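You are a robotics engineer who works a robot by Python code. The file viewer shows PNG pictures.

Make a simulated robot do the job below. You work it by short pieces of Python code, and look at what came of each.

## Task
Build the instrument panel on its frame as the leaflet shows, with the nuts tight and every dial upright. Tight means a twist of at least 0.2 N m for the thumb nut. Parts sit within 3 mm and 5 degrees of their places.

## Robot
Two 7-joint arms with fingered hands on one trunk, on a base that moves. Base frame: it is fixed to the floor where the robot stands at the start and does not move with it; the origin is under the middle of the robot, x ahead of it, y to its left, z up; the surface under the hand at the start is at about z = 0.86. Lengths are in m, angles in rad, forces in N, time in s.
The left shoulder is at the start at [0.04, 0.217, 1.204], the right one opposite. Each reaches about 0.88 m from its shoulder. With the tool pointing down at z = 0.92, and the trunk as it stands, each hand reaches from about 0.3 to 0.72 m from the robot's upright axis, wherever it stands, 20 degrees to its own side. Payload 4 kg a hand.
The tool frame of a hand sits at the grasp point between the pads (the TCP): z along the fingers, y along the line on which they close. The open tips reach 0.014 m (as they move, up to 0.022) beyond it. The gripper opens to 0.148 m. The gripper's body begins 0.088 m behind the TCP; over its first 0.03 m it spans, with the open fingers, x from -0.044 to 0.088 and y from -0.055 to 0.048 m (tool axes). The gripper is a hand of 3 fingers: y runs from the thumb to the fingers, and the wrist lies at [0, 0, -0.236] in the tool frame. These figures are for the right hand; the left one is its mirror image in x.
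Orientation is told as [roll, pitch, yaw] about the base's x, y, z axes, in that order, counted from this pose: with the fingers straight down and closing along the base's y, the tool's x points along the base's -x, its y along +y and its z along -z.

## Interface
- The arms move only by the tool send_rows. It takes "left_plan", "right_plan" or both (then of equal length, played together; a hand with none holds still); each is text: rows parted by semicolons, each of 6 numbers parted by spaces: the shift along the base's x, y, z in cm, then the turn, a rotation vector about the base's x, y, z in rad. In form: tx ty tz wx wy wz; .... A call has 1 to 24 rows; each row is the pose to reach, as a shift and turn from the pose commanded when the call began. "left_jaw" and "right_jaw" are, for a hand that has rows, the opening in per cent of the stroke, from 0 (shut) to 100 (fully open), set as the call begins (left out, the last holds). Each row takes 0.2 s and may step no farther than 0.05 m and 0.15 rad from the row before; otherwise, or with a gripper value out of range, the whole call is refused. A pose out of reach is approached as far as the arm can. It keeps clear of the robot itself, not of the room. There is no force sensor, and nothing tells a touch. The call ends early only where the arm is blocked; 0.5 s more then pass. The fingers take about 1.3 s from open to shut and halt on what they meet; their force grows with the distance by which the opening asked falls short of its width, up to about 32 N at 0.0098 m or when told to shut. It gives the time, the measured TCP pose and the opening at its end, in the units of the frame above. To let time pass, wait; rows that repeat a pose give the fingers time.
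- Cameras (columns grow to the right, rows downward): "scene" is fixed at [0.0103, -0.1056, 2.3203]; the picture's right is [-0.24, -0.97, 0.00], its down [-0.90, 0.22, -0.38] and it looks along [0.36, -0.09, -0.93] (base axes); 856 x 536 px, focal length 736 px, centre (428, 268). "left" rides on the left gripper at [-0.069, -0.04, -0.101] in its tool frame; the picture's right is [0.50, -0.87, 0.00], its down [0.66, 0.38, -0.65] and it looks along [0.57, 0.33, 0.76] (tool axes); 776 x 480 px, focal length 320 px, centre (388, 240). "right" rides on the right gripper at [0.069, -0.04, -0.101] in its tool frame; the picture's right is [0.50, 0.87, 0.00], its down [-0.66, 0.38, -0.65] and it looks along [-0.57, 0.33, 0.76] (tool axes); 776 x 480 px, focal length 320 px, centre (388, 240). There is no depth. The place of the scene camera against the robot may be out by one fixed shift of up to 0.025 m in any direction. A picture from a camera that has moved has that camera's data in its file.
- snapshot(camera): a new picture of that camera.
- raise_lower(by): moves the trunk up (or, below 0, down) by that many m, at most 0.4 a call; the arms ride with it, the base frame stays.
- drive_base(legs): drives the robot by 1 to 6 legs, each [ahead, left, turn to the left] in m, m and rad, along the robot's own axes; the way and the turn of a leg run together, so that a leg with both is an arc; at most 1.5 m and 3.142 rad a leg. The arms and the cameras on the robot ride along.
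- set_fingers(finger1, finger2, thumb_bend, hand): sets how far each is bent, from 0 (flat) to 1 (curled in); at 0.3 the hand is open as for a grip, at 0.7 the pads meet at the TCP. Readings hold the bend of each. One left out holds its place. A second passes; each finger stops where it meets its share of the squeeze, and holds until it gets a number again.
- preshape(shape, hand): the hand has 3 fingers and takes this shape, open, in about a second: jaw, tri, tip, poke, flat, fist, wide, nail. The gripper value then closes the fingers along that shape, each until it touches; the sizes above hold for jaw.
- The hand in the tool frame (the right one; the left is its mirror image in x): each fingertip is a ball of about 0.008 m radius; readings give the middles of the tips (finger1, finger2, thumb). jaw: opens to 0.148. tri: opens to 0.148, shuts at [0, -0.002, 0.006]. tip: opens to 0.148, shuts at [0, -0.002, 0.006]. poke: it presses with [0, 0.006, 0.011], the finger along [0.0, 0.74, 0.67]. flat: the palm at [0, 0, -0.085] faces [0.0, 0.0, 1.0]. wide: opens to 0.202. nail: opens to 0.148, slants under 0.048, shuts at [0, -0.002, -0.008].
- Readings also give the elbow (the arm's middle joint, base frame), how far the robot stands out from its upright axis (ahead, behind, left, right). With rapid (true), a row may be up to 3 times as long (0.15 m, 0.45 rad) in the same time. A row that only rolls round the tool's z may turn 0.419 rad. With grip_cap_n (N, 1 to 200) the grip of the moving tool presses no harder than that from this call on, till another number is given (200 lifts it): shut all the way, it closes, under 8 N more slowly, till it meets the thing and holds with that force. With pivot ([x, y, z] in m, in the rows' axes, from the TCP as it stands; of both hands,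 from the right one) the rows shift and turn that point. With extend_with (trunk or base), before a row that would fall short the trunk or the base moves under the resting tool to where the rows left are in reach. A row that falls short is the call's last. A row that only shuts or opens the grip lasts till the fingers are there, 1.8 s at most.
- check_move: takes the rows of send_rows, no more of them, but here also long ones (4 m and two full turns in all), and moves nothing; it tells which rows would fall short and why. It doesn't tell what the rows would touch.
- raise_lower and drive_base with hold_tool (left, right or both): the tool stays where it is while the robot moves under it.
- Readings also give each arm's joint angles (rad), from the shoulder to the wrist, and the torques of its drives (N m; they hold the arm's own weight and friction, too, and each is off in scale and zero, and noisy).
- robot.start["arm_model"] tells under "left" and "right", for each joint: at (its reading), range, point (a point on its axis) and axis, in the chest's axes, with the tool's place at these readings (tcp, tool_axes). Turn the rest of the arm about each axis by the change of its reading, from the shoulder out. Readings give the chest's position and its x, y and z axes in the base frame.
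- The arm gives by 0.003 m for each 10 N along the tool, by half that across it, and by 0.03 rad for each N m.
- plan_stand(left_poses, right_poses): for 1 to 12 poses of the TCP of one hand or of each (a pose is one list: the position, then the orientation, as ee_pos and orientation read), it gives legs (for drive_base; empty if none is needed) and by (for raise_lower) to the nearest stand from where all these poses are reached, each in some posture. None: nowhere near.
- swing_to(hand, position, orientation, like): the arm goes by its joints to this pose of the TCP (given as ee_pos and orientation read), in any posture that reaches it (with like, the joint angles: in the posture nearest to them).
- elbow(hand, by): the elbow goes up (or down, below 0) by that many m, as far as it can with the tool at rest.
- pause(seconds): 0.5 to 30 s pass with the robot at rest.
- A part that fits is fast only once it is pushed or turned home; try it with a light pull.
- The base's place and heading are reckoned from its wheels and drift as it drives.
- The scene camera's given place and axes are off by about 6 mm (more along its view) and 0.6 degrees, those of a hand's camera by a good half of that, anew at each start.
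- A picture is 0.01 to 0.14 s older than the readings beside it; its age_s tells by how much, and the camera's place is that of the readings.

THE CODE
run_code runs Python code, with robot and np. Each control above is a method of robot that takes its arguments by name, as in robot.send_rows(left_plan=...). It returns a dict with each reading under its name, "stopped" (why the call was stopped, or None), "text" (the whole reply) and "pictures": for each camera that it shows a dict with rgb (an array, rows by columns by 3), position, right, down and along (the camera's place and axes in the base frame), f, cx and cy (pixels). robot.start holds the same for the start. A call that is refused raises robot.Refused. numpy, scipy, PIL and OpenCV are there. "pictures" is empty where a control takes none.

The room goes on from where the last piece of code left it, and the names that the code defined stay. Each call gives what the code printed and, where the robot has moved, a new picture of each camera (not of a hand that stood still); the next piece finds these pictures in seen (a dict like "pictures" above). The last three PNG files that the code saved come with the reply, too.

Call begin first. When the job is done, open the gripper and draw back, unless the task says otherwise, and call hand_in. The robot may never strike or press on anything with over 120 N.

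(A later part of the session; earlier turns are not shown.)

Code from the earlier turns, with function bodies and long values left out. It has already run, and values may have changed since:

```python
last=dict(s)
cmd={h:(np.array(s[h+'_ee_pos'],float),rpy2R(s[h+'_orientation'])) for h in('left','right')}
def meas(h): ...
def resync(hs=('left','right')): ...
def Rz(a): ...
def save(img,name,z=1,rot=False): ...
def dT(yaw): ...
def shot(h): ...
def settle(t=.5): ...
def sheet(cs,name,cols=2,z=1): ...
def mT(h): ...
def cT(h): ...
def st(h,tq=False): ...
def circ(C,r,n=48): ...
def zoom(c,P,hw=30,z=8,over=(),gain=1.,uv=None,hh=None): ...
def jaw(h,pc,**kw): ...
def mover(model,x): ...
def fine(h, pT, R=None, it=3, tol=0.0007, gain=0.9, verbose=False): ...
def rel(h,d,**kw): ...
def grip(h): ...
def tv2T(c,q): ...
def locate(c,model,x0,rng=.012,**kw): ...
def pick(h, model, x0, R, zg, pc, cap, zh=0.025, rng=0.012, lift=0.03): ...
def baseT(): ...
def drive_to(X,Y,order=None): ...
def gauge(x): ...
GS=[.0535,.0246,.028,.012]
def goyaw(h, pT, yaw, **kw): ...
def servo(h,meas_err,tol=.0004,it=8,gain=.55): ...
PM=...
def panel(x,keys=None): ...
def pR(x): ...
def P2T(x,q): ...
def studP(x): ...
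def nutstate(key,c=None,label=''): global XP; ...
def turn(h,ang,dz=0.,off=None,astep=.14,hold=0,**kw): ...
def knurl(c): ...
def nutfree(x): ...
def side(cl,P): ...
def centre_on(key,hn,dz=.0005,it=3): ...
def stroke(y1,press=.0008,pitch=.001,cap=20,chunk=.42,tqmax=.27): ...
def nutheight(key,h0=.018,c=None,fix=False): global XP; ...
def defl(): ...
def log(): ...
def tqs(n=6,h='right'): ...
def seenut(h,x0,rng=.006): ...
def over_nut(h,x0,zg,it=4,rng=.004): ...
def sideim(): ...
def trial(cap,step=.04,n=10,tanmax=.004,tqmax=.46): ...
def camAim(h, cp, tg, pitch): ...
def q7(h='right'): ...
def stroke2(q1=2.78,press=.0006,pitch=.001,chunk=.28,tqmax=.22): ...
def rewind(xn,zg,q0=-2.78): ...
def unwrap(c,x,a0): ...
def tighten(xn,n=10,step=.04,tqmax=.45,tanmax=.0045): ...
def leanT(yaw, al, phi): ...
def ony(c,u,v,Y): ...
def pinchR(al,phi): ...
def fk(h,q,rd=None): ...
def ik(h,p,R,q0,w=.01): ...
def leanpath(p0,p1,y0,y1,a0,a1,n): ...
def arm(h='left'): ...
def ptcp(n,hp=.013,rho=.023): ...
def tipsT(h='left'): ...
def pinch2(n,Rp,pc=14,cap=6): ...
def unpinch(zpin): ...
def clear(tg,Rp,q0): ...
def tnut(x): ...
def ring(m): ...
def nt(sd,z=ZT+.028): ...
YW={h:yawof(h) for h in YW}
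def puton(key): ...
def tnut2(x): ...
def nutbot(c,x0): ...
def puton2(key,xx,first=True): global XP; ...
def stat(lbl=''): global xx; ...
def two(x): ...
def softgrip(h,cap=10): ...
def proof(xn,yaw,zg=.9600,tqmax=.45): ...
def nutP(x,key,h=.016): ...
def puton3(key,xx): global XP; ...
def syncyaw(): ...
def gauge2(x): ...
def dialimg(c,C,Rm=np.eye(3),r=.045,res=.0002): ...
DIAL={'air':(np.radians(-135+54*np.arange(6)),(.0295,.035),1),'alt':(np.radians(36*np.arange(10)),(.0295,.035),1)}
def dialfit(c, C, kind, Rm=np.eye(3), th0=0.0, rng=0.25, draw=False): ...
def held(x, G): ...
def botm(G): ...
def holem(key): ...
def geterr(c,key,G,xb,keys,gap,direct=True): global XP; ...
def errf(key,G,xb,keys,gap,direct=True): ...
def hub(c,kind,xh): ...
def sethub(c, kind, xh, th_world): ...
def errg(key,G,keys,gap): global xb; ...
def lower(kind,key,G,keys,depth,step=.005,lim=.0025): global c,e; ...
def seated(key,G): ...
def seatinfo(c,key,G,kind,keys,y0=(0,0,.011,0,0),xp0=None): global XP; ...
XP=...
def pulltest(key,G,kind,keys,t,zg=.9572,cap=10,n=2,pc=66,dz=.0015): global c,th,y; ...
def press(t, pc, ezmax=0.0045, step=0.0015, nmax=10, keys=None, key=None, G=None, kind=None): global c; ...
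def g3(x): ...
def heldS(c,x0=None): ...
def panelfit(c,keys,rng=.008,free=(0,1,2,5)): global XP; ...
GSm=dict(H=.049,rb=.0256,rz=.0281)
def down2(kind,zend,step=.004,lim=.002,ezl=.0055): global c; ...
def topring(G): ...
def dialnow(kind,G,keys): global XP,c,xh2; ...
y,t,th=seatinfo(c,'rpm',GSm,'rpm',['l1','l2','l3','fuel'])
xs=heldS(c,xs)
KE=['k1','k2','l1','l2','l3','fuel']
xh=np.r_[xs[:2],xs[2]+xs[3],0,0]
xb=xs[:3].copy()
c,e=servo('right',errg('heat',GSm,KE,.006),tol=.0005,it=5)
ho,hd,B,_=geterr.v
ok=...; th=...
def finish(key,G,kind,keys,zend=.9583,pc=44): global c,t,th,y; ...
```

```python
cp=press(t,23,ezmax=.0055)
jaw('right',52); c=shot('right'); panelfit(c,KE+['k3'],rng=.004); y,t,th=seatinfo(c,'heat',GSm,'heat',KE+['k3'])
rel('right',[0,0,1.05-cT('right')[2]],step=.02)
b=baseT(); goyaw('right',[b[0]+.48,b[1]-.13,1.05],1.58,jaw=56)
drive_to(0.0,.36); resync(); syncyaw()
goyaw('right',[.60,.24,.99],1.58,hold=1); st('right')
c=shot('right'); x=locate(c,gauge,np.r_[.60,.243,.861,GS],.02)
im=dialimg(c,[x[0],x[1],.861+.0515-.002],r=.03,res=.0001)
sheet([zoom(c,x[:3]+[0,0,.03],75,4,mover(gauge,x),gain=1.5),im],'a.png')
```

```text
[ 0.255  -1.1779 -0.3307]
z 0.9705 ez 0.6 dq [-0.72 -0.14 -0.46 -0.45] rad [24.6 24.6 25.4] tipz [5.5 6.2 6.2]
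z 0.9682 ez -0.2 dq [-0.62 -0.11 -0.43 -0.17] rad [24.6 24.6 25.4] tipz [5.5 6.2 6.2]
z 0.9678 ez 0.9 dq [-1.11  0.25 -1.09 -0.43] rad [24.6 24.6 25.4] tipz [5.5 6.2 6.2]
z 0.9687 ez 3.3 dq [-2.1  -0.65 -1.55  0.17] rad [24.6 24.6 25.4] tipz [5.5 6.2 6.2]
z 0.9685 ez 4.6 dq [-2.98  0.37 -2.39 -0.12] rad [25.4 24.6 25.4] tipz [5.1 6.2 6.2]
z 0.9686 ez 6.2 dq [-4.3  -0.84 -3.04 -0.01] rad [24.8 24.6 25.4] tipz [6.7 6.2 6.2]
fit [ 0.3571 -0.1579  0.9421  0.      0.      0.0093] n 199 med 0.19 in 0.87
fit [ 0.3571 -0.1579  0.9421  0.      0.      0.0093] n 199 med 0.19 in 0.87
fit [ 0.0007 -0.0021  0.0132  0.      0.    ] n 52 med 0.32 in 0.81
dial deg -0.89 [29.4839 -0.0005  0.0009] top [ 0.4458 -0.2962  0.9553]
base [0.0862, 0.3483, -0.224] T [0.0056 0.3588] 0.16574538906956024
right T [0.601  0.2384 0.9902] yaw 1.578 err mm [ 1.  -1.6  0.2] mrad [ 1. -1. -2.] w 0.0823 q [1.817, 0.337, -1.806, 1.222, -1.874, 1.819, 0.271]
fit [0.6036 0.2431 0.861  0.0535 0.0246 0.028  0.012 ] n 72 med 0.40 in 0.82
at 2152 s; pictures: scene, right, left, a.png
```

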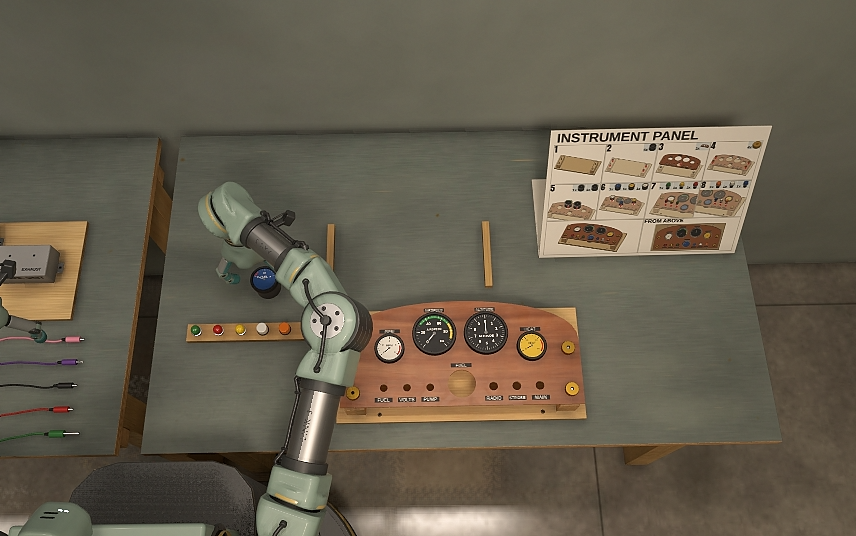

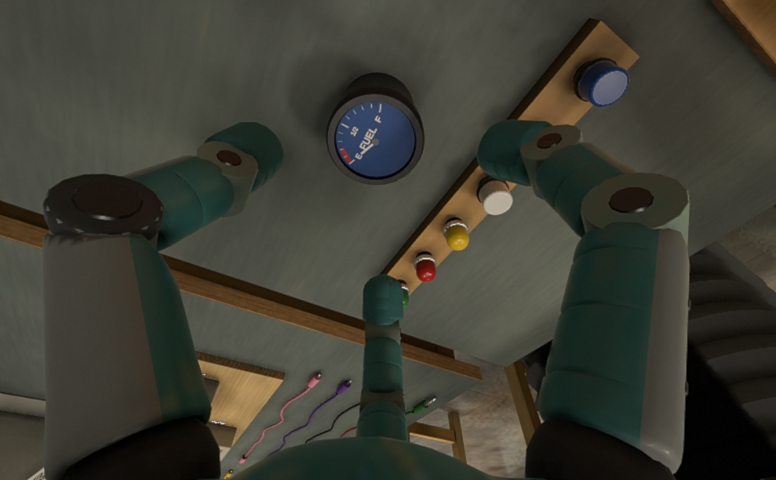

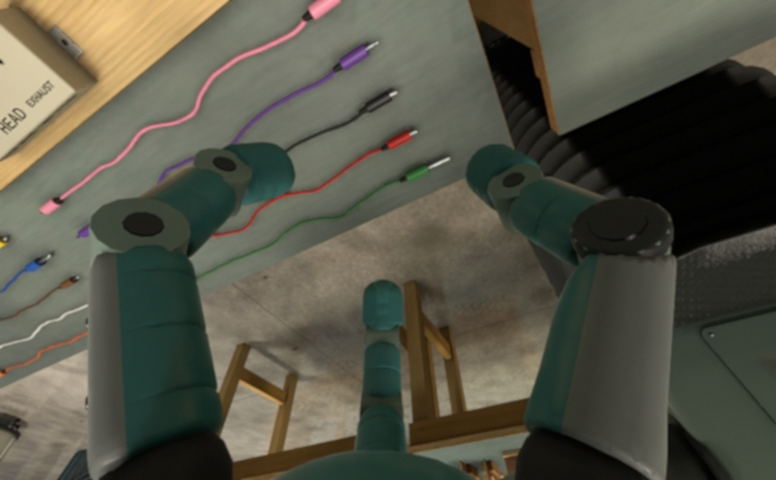

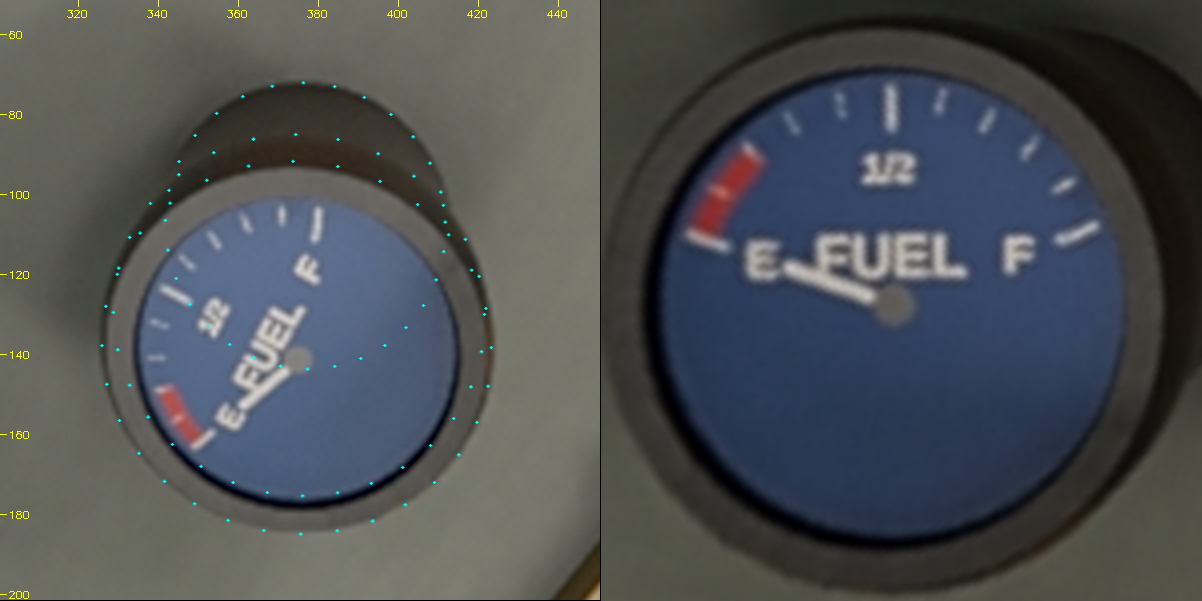

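```python
DIAL['fuel']=(np.radians([-70.,0,70]),(.0178,.0212),1)
th=dialfit(c,[x[0],x[1],.861+.0515-.002],'fuel'); print(np.degrees(th),dialfit.info)
xa,c0,c1,c2=pick('right',gauge,x,dT(1.58),.915,52,15,zh=.026)
xs=heldS(c2); print(xs[2]+xs[3],defl())
```

```text
1.297749273603163 (np.float64(58.58226272269454), np.float64(-0.0003944734273698869), np.float64(0.0005843651240901752))
fit [0.6036 0.2431 0.861  0.0535 0.0246 0.028  0.012 ] n 72 med 0.39 in 0.83
fit [0.6046 0.2433 0.861  0.0535 0.0246 0.028  0.012 ] n 72 med 0.40 in 0.68
fine [-0.1635  0.6247  0.    ]
right w 0.0527 bend [0.56, 0.56, 0.56] tips [[0.0301, 0.0184, 0.0059], [-0.0288, 0.0168, 0.0052], [0.0002, -0.0337, 0.0059]]
right w 0.0528 bend [0.55, 0.57, 0.56] tips [[0.0315, 0.0177, 0.0048], [-0.0288, 0.0168, 0.0052], [0.0002, -0.0337, 0.0059]]
fit [-0.0017  0.001  -0.0503  0.0484  0.0256  0.0281  0.011 ] n 73 med 0.27 in 0.82
-0.0019264806582151156 (array([0.0361, 0.0333, 0.0337]), array([-0.0004, -0.0001,  0.0002]), array([0.0048, 0.0052, 0.0059]))
at 2160 s; pictures: scene, right, pick.png
```

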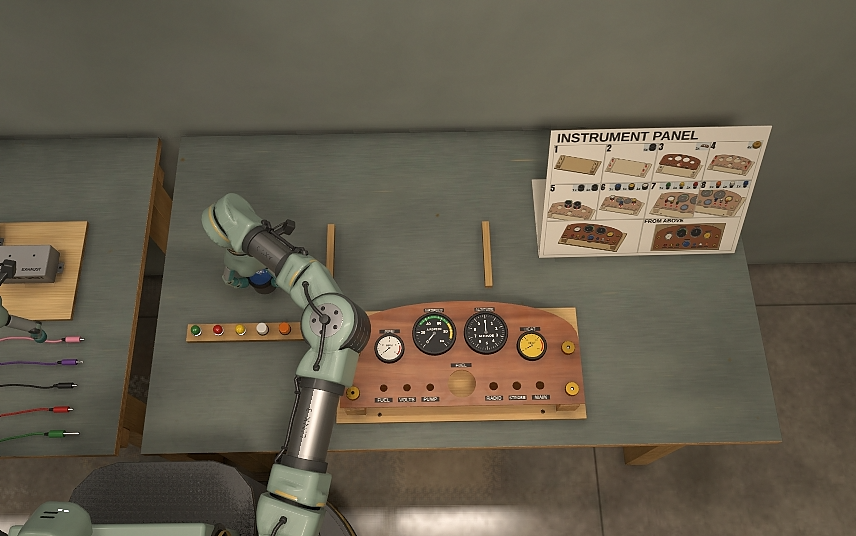

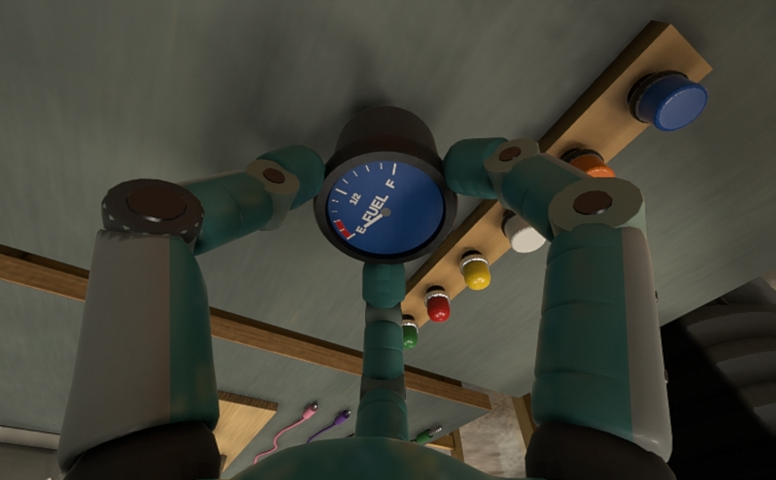

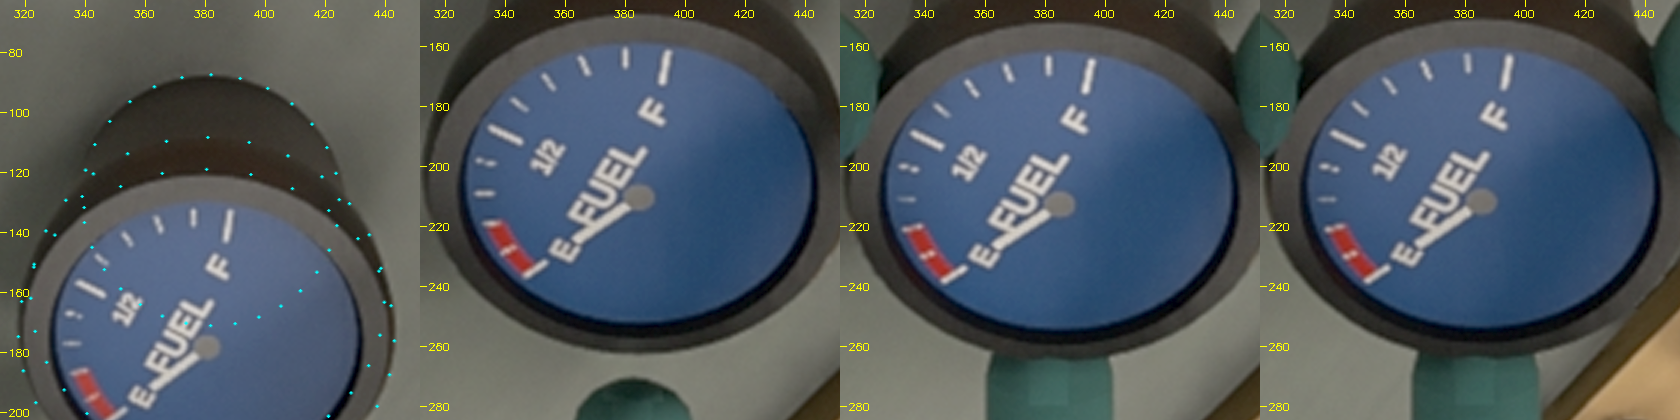

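```python
rel('right',[0,0,1.04-cT('right')[2]],step=.02)
b=baseT(); goyaw('right',[b[0]+.44,b[1]-.15,1.04],1.57,step=.02)
drive_to(-.065,-.005); resync(); syncyaw()
ho=P2T(XP,[*PM['fuel'][:2],0]); goyaw('right',[ho[0],ho[1],1.025],1.565,step=.02,hold=1); fine('right',[ho[0],ho[1],1.02],dT(YW['right']))
c=shot('right'); xs=heldS(c,xs); print(xs[2]+xs[3]); grip('right')
save(zoom(c,None,388,2,mover(lambda x:panel(x),XP),uv=(388,240),hh=240,gain=1.3),'a.png')
```

```text
base [-0.0669, 0.006, -0.233] T [-0.0665 -0.0092] -0.3499166265481811
fit [-0.0016  0.001  -0.051   0.049   0.0256  0.0281  0.011 ] n 58 med 0.20 in 0.90
-0.002013907038316165
right w 0.0531 bend [0.55, 0.56, 0.56] tips [[0.0311, 0.0183, 0.006], [-0.0288, 0.0168, 0.0052], [0.0006, -0.0324, 0.0052]]
at 2170 s; pictures: scene, right, left, a.png
```

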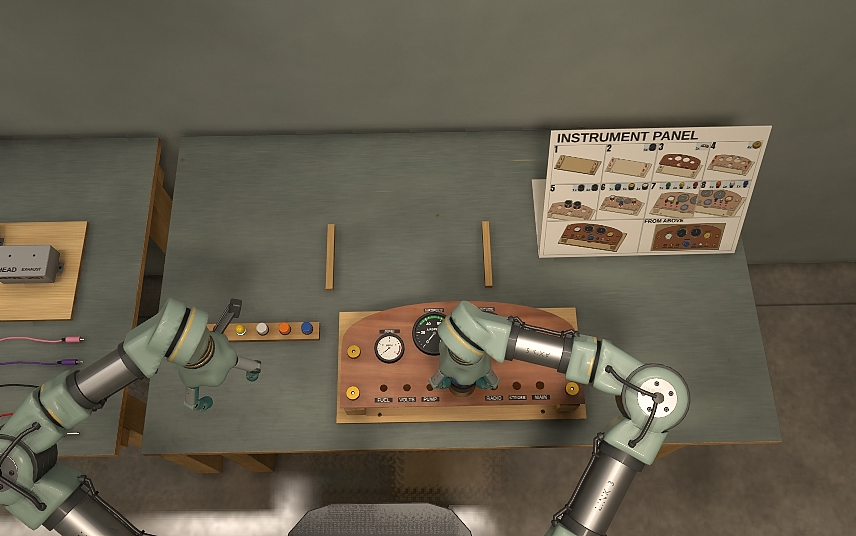

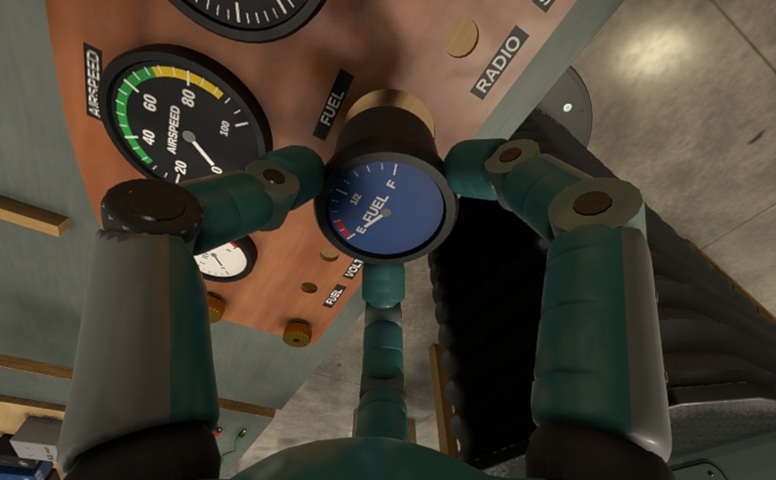

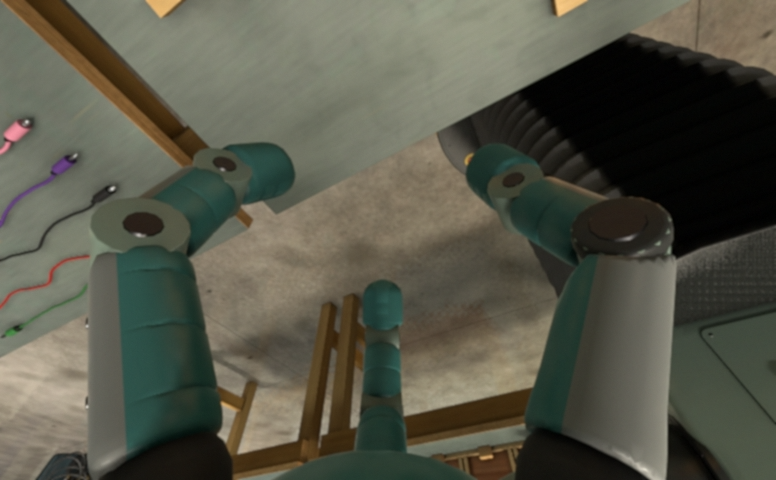

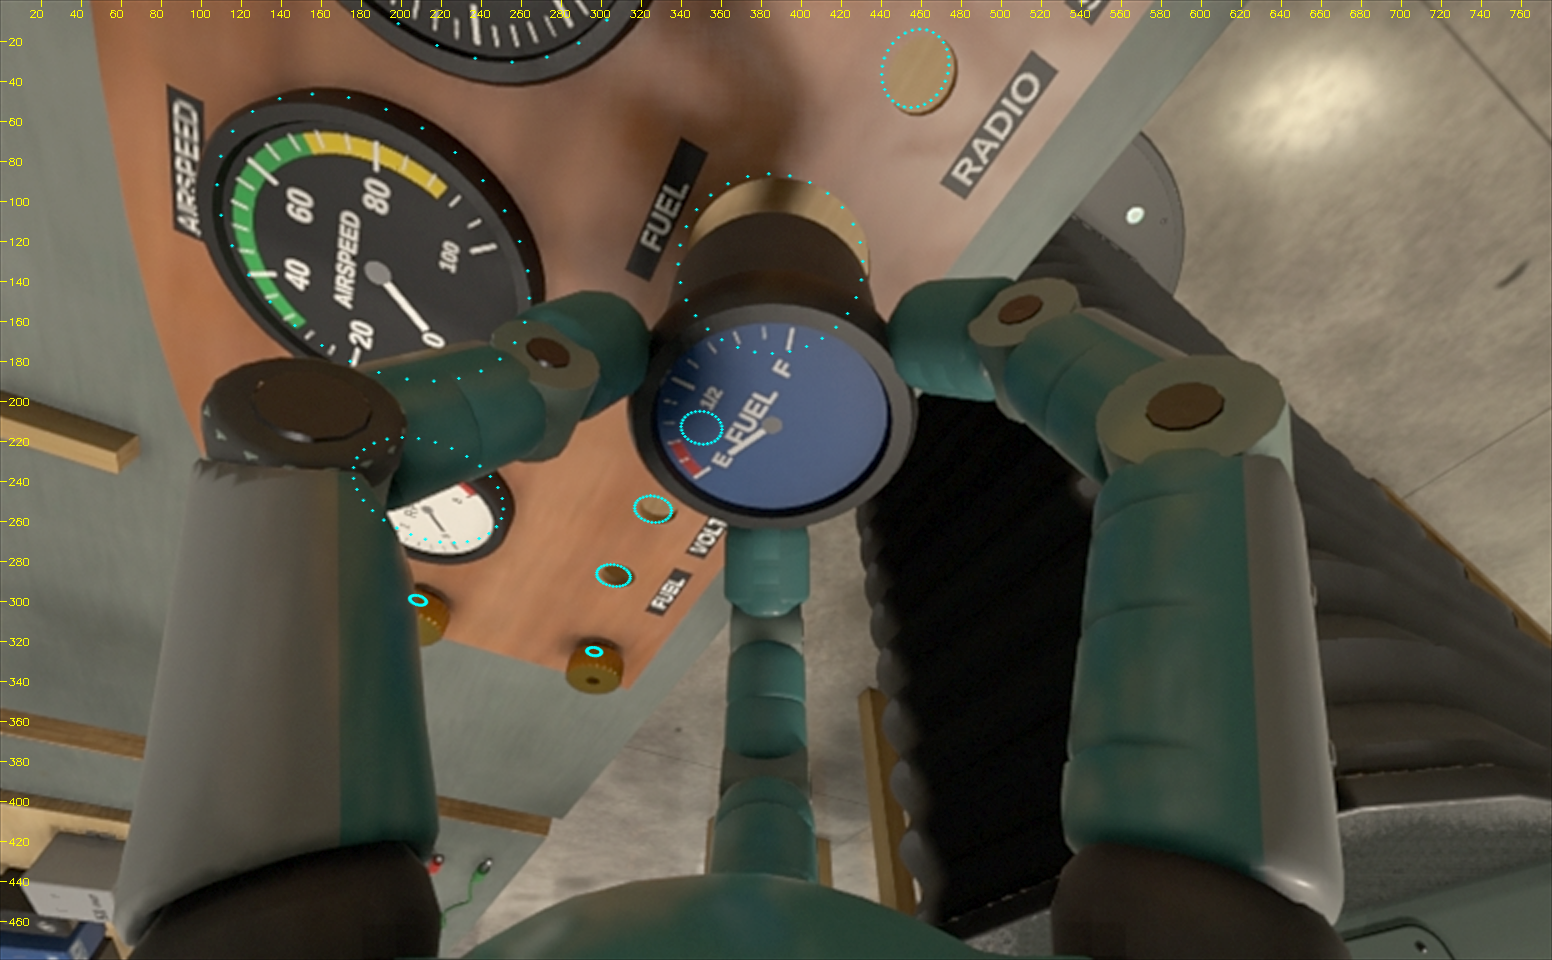

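```python
KE=['k1','l1','l2']
panelfit(c,KE+['fuel'],rng=.005)
xh=np.r_[xs[:2],xs[2]+xs[3],0,0]; xb=xs[:3].copy()
th=dialfit(c,tv2T(c,xh[:3]-[0,0,.002]),'fuel',Rz(XP[5])); print(np.degrees(th),dialfit.info)
if abs(th)>.005: turn('right',-th,hold=1)
c,e=servo('right',errf('fuel',GSm,xb,KE,.012),tol=.0005,it=5)
th=dialfit(c,tv2T(c,xh[:3]-[0,0,.002]),'fuel',Rz(XP[5])); print(np.degrees(th),XP); dp=dialfit.pic
print(sethub(c,'fuel',xh,th))
c,e=servo('right',errg('fuel',GSm,KE,.006),tol=.0005,it=5)
ho,hd,B,_=geterr.v; print((hd-ho)*1e3); errg.off=np.r_[(hd-ho)[:2]*.7,0]
sheet([zoom(c,None,150,3,mover(lambda x:panel(x),XP)+[circ(tv2T(c,xb),GSm['rb'])],uv=(400,170),hh=150,gain=1.3),dp],'a.png',2)
```

```text
fit [ 0.3548 -0.1578  0.9412  0.      0.      0.0079] n 97 med 0.18 in 0.87
-0.8436815966656879 (np.float64(51.04895989143105), np.float64(-0.0003977447287153277), np.float64(0.00046926380777234124))
   hole [ 0.3714 -0.1576  0.9411] direct-panel [ 0.1 -0. ] [89.    0.14  0.9 ]
  err mm [ -1.89   0.64 -15.76] z 1.0199
   hole [ 0.3716 -0.1593  0.9425] direct-panel [ 0.1 -0.1] [86.    0.13  0.95]
  err mm [ 0.18  0.17 -2.41] z 1.0079
   hole [ 0.3708 -0.158   0.9428] direct-panel [ 0.1 -0.1] [85.    0.15  0.94]
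  err mm [-0.3  -0.09 -1.03] z 1.0068
0.005029142585860707 [ 0.354  -0.1581  0.9428  0.      0.      0.0083]
[ 0.0003  0.0002 -1.5737]
  err mm [-0.27 -0.2  -7.05] z 1.0068
  err mm [ 0.02 -0.41 -0.76] z 1.0001
[ 0.0058 -0.1356  0.    ]
at 2173 s; pictures: scene, right, a.png
```

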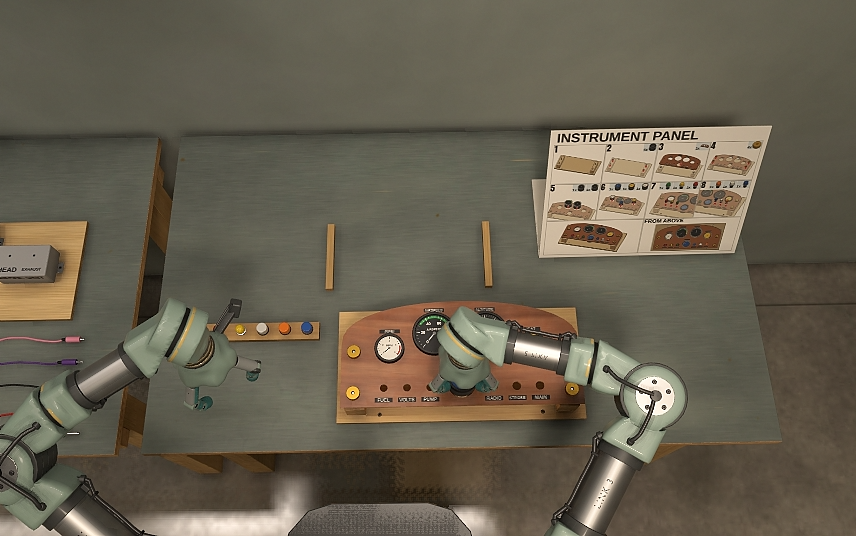

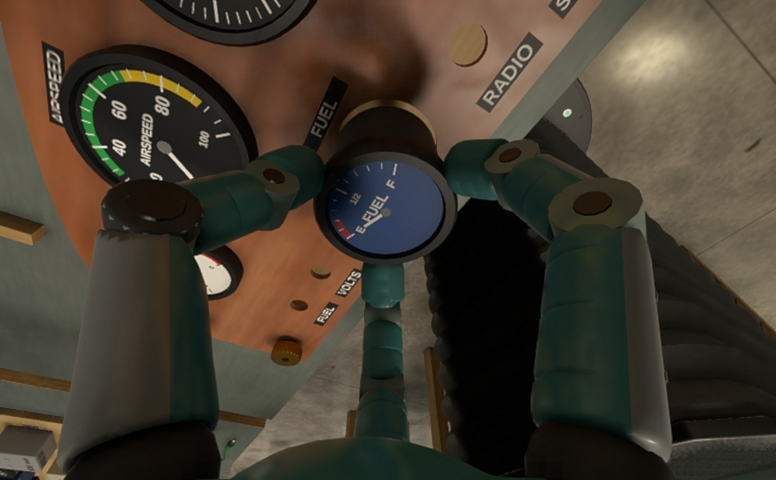

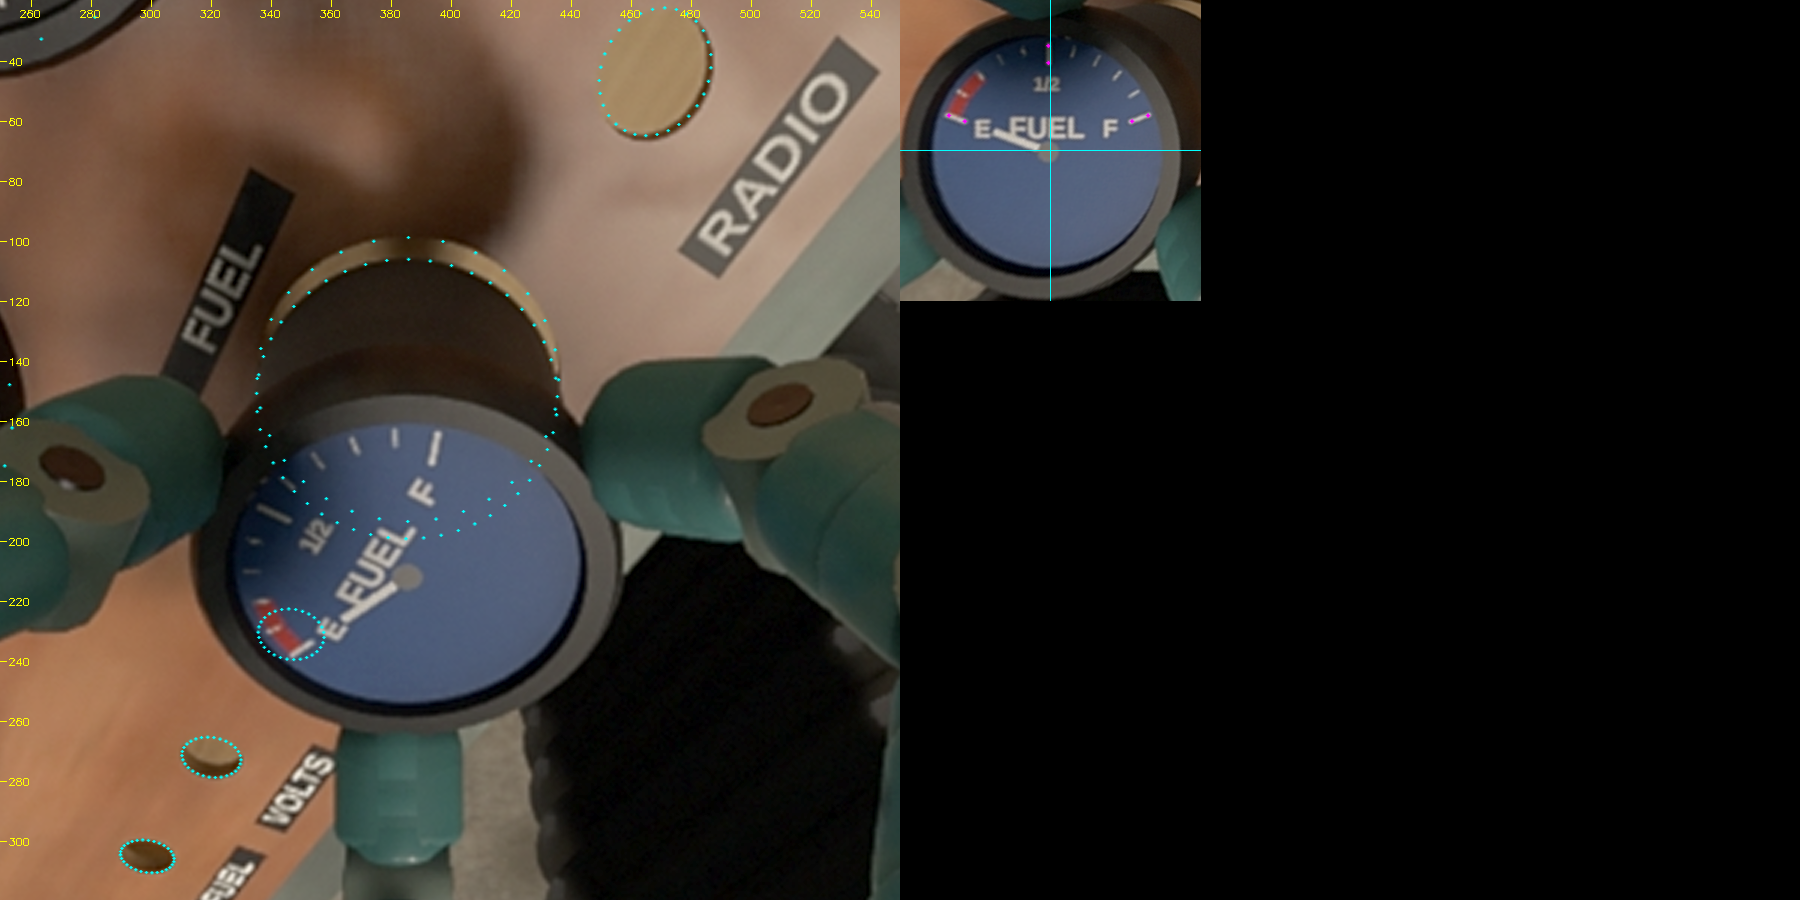

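```python
ok=lower('fuel','fuel',GSm,KE,.005,step=.002,lim=.0015); print(ok)
if ok:
    ok=down2('fuel',.9665); print(ok)
    xh2=xh[:3].copy(); panelfit(c,KE+['l3'],rng=.004); th=dialnow('fuel',GSm,KE+['l3'])
```

```text
z 0.9977 e [-0.2 -0.2 -4.8] hub [-0.  0.  0.] ez -0.9 w 0.0527 rad [35.7 33.3 33. ] tipz [5.3 5.2 4.8]
z 0.9969 e [ 0.2 -0.3 -2.9] hub [ 0.  -0.1 -1.5] ez 0.3 w 0.0525 rad [35.7 33.3 33. ] tipz [6.2 5.2 6.5]
z 0.9918 e [-0.2 -0.4 -0.4] hub [ 0.  -0.1 -1.3] ez -2.8 w 0.0525 rad [35.7 33.3 33. ] tipz [6.2 5.2 6.5]
z 0.9913 e [ 0.4 -0.4  1.3] hub [ 0.1 -0.2 -8.4] ez -1.3 w 0.0506 rad [33.9 31.7 31. ] tipz [5.  5.1 5.1]
z 0.9900 e [ 0.1 -0.   3.7] hub [-0.  -0.4 -1.6] ez -0.6 w 0.0506 rad [33.  31.7 31. ] tipz [4.9 5.1 5.1]
z 0.9879 e [-0.3  0.   4.7] hub [-0.1 -0.4 -0.7] ez -1.4 w 0.0506 rad [33.  31.7 31. ] tipz [4.9 5.1 5.1]
True
p [ 0.3728 -0.1583  0.9842] hub [ 0.2 -0.3 -2.4] ez -1.1 w 0.0496 tq [13.  -0.8  7.  -0.4] tipz [5.  5.2 5.1]
p [ 0.3738 -0.1574  0.9811] hub [  0.5  -0.3 -15.2] ez -0.2 w 0.0493 tq [13.6 -1.8  7.4 -0.3] tipz [4.6 5.2 4.6]
p [ 0.373  -0.1555  0.9762] hub [  0.5  -0.4 -18.8] ez -1.1 w 0.0485 tq [13.1 -1.7  7.2 -0.2] tipz [4.6 5.2 4.6]
p [ 0.3728 -0.1571  0.9731] hub [  0.6  -0.3 -22.6] ez -0.2 w 0.0492 tq [12.9 -1.   7.4 -0.3] tipz [4.6 5.2 4.6]
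p [ 0.3728 -0.1572  0.9682] hub [  0.6  -0.4 -21.2] ez -1.1 w 0.0492 tq [13.  -1.   7.4  0.1] tipz [4.6 5.2 4.6]
p [ 0.3722 -0.1579  0.9666] hub [  0.6  -0.4 -21.2] ez -1.0 w 0.0492 tq [12.9 -1.7  7.3 -0.2] tipz [4.6 5.2 4.6]
True
fit [ 0.3548 -0.1593  0.9419  0.      0.      0.009 ] n 103 med 0.17 in 0.93
dial deg -1.23 [48.8517  0.0004  0.0001] top over panel 21.5 xh [-0.3  1.1 -2.9] XP [ 0.355  -0.1597  0.9423  0.0099] [103.     0.15   0.93]
at 2182 s; pictures: scene, right
```

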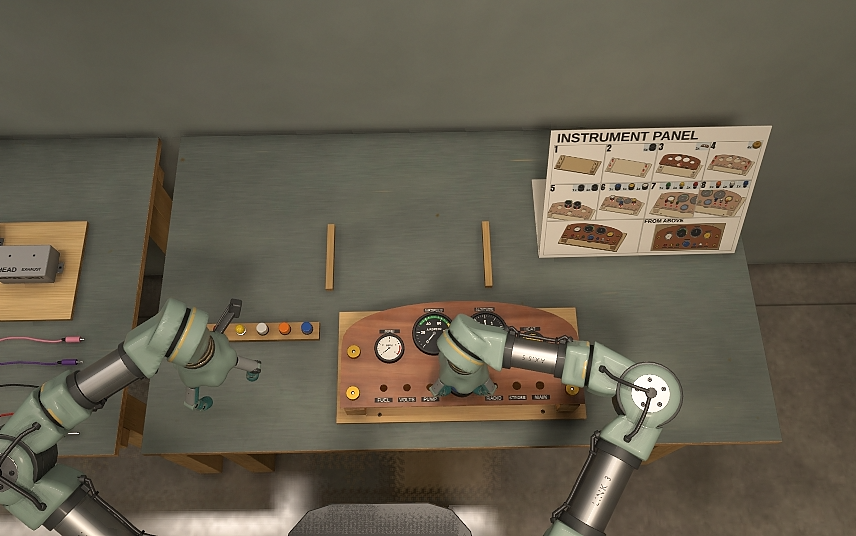

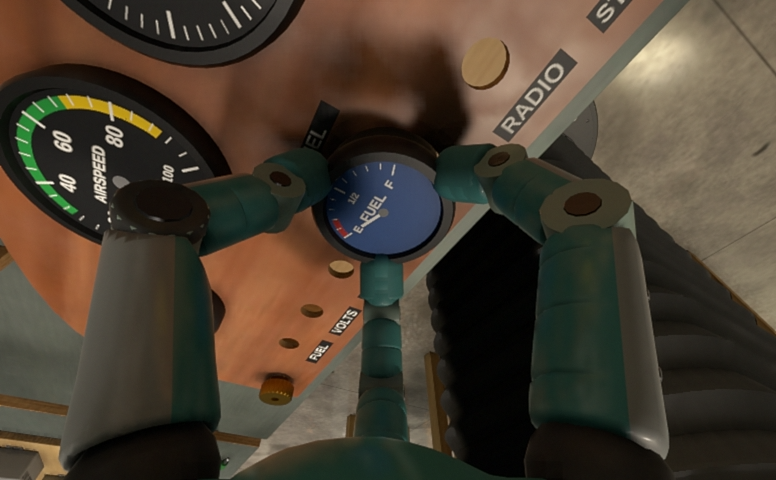

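```python
turn('right',-th,hold=2); th=dialnow('fuel',GSm,KE+['l3'])
finish('fuel',GSm,'fuel',KE+['l3'])
```

```text
dial deg -0.46 [47.8692  0.0004  0.0002] top over panel 22.3 xh [-0.4  1.  -2.8] XP [ 0.3546 -0.1594  0.9416  0.0067] [103.     0.11   0.93]
z 0.9638 ez -1.2 [12.9 -1.2  7.5 -0.1] 0.0492
dial deg -0.22 [48.8806  0.      0.0003] top over panel 21.1 xh [-1.1  0.5 -2. ] XP [ 0.3561 -0.1578  0.9408  0.0047] [104.     0.14   0.96]
z 0.9619 ez -0.5 [12.8 -1.3  7.3 -0.1] 0.0489
dial deg -0.05 [50.5345  0.0001  0.0002] top over panel 17.9 xh [-0.9  0.6 -2.3] XP [ 0.3561 -0.1583  0.9417  0.0051] [106.     0.18   0.96]
z 0.9587 ez -1.1 [13.  -1.8  7.3  0.2] 0.0489
dial deg -0.80 [47.9798  0.0002  0.0002] top over panel 14.6 xh [-0.8  0.7 -2.3] XP [ 0.3549 -0.1594  0.9418  0.0175] [100.     0.32   0.81]
fit [ 0.3557 -0.1588  0.9418  0.      0.      0.0053] n 108 med 0.13 in 0.94
fit [ 0.3557 -0.1588  0.9418  0.      0.      0.0053] n 108 med 0.14 in 0.94
fit [0.     0.0008 0.0108 0.     0.    ] n 53 med 0.26 in 0.87
dial deg -0.11 [62.1642 -0.     -0.0001] top [ 0.3725 -0.1579  0.9526]
at 2189 s; pictures: scene, right, a.png
```

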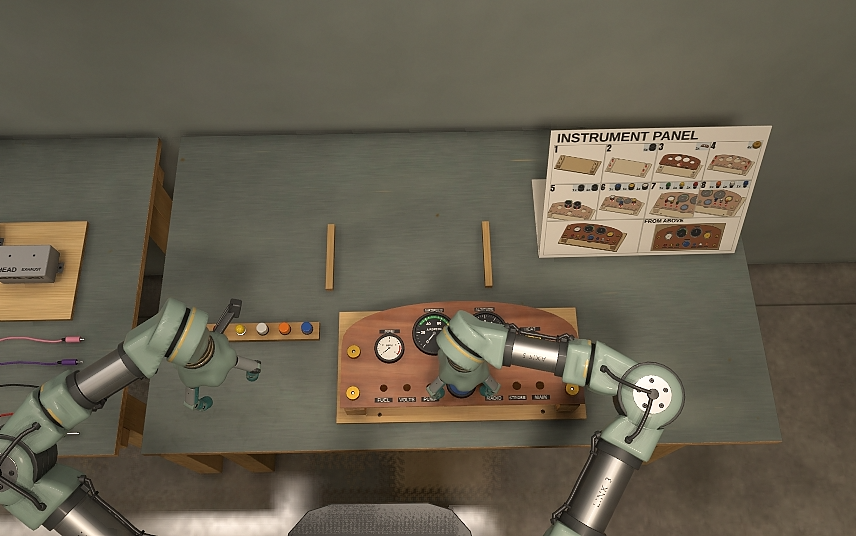

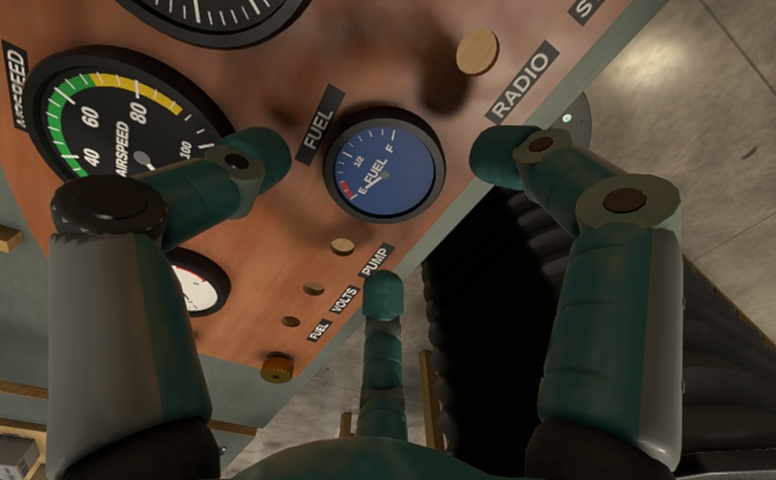

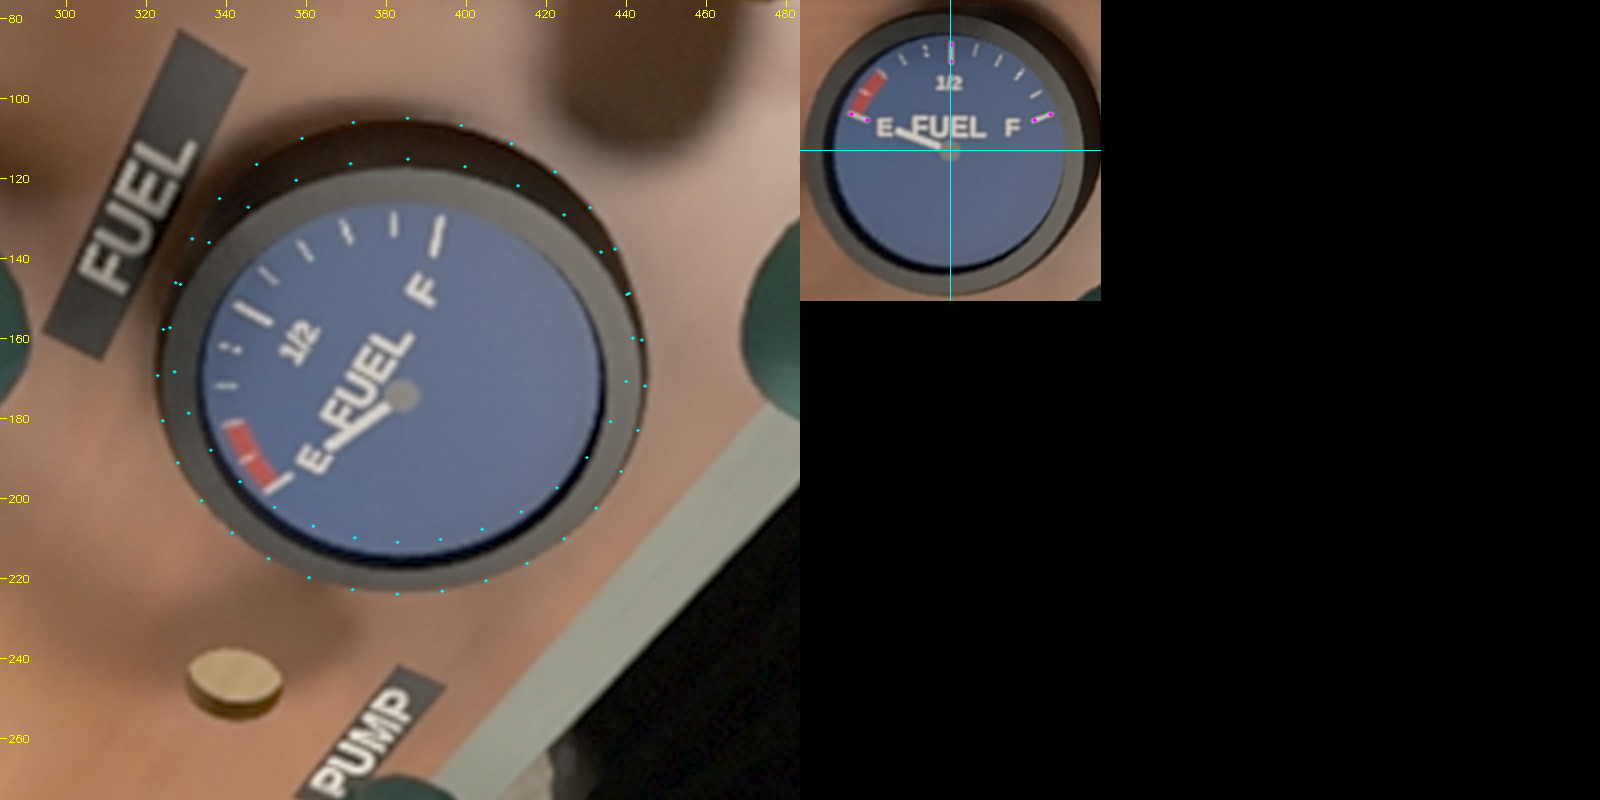

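```python
cp=press(t,23,ezmax=.0045)
jaw('right',52); c=shot('right'); panelfit(c,KE+['l3'],rng=.004); y,t,th=seatinfo(c,'fuel',GSm,'fuel',KE+['l3'])
rel('right',[0,0,1.03-cT('right')[2]],step=.02)
b=baseT(); goyaw('right',[b[0]+.46,b[1]-.15,1.03],1.57,jaw=40)
drive_to(-.02,.42); resync(); syncyaw()
V=[]
goyaw('right',[.504,.285,.96],1.57,hold=1); V.append(shot('right'))
goyaw('right',[.504,.285,.93],1.57,hold=1); V.append(shot('right'))
sheet([zoom(v,None,230,4,uv=(382,190),hh=130,gain=1.3) for v in V],'a.png',1)
```

```text
[ 2.3301 -0.627   0.0312]
z 0.9686 ez -1.0 dq [ 0.05  0.75 -0.03  0.23] rad [24.  26.5 24.9] tipz [6.8 5.9 6.1]
z 0.9684 ez 0.3 dq [-0.58  1.01 -0.34  0.23] rad [25.5 25.  24.9] tipz [5.1 6.2 6.1]
z 0.9669 ez 0.3 dq [-0.96 -0.3  -1.39  0.21] rad [26.  25.  24.9] tipz [5.9 6.2 6.1]
z 0.9668 ez 1.7 dq [-2.73 -0.25 -1.87  0.49] rad [26.  24.1 24.9] tipz [5.9 5.7 6.1]
z 0.9666 ez 3.0 dq [-3.27 -0.59 -2.65  0.37] rad [26.  24.1 26. ] tipz [5.9 5.7 5.6]
z 0.9666 ez 4.5 dq [-3.91 -0.84 -3.23  0.24] rad [26.  24.1 24.9] tipz [5.9 5.7 5.8]
z 0.9665 ez 5.9 dq [-5.64 -0.59 -4.33  0.71] rad [26.  24.1 24.9] tipz [5.9 5.7 5.8]
fit [ 0.3551 -0.1582  0.9421  0.      0.      0.0068] n 101 med 0.18 in 0.94
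fit [ 0.3551 -0.1582  0.9421  0.      0.      0.0068] n 101 med 0.18 in 0.94
fit [-0.0002  0.0003  0.0103  0.      0.    ] n 53 med 0.25 in 0.81
dial deg -0.10 [58.3329 -0.0001 -0.0002] top [ 0.3717 -0.1578  0.9524]
base [0.0725, 0.4208, -0.226] T [-0.024   0.4263] 0.05115383004339549
at 2206 s; pictures: scene, right, left
```

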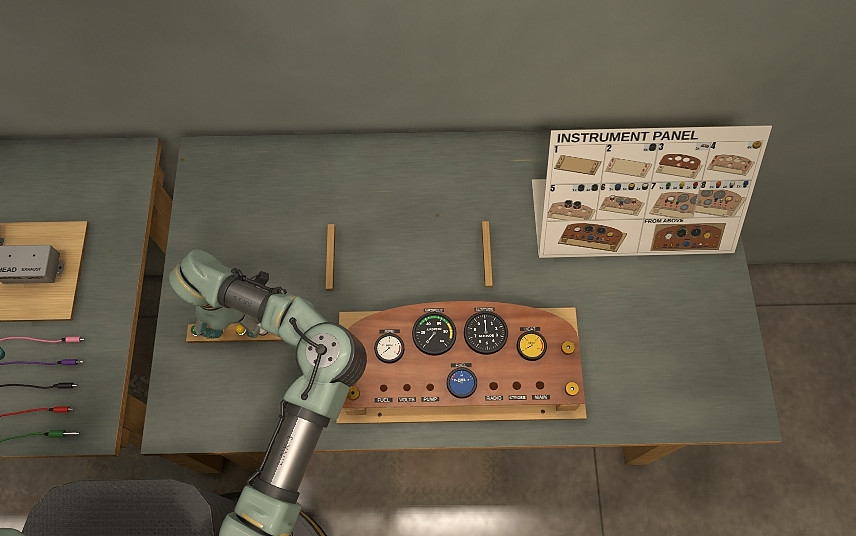

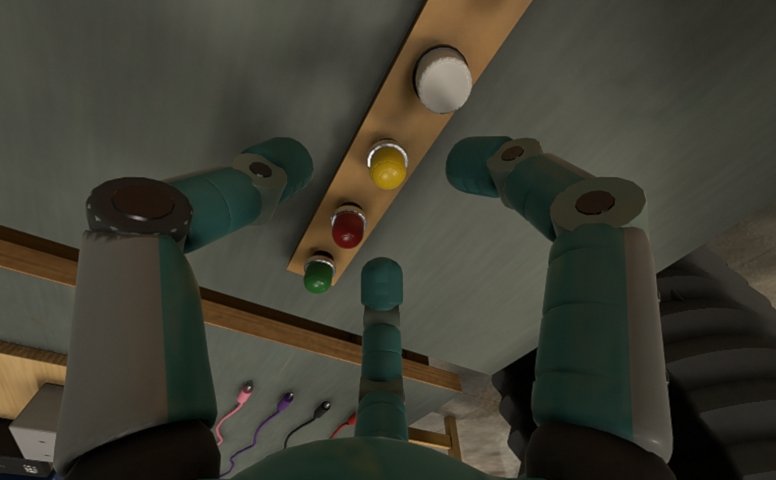

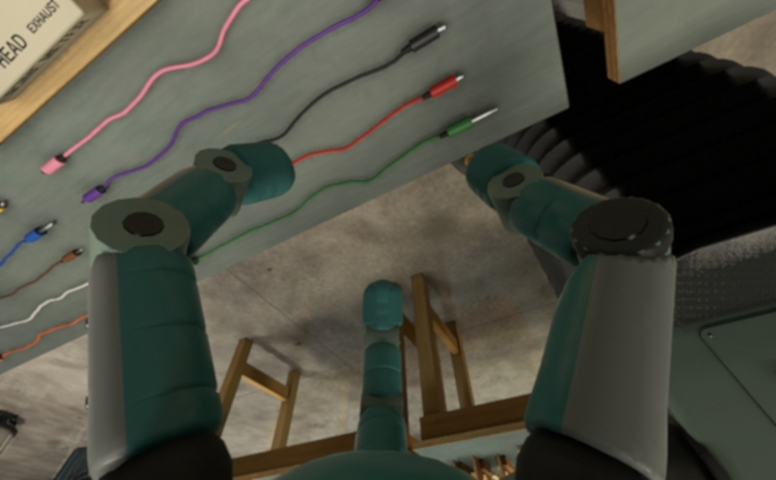

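```python
goyaw('right',[.60,.307,.96],2.62,jaw=66,hold=1); goyaw('right',[.60,.307,.895],2.62,hold=1,step=.02); V.append(shot('right'))
goyaw('right',[.60,.217,.895],2.62,hold=1,step=.02); V.append(shot('right'))
goyaw('right',[.60,.217,.96],2.62,hold=1,step=.02)
save(zoom(V[2],None,170,5,uv=(382,275),hh=70,gain=1.5)[::-1,::-1].copy(),'a.png'); save(zoom(V[3],None,170,5,uv=(382,275),hh=70,gain=1.5)[::-1,::-1].copy(),'b.png')
save(zoom(V[1],None,120,4,uv=(382,170),hh=135,gain=1.5),'c.png')
```

```text
at 2213 s; pictures: scene, right, a.png, b.png, c.png
```

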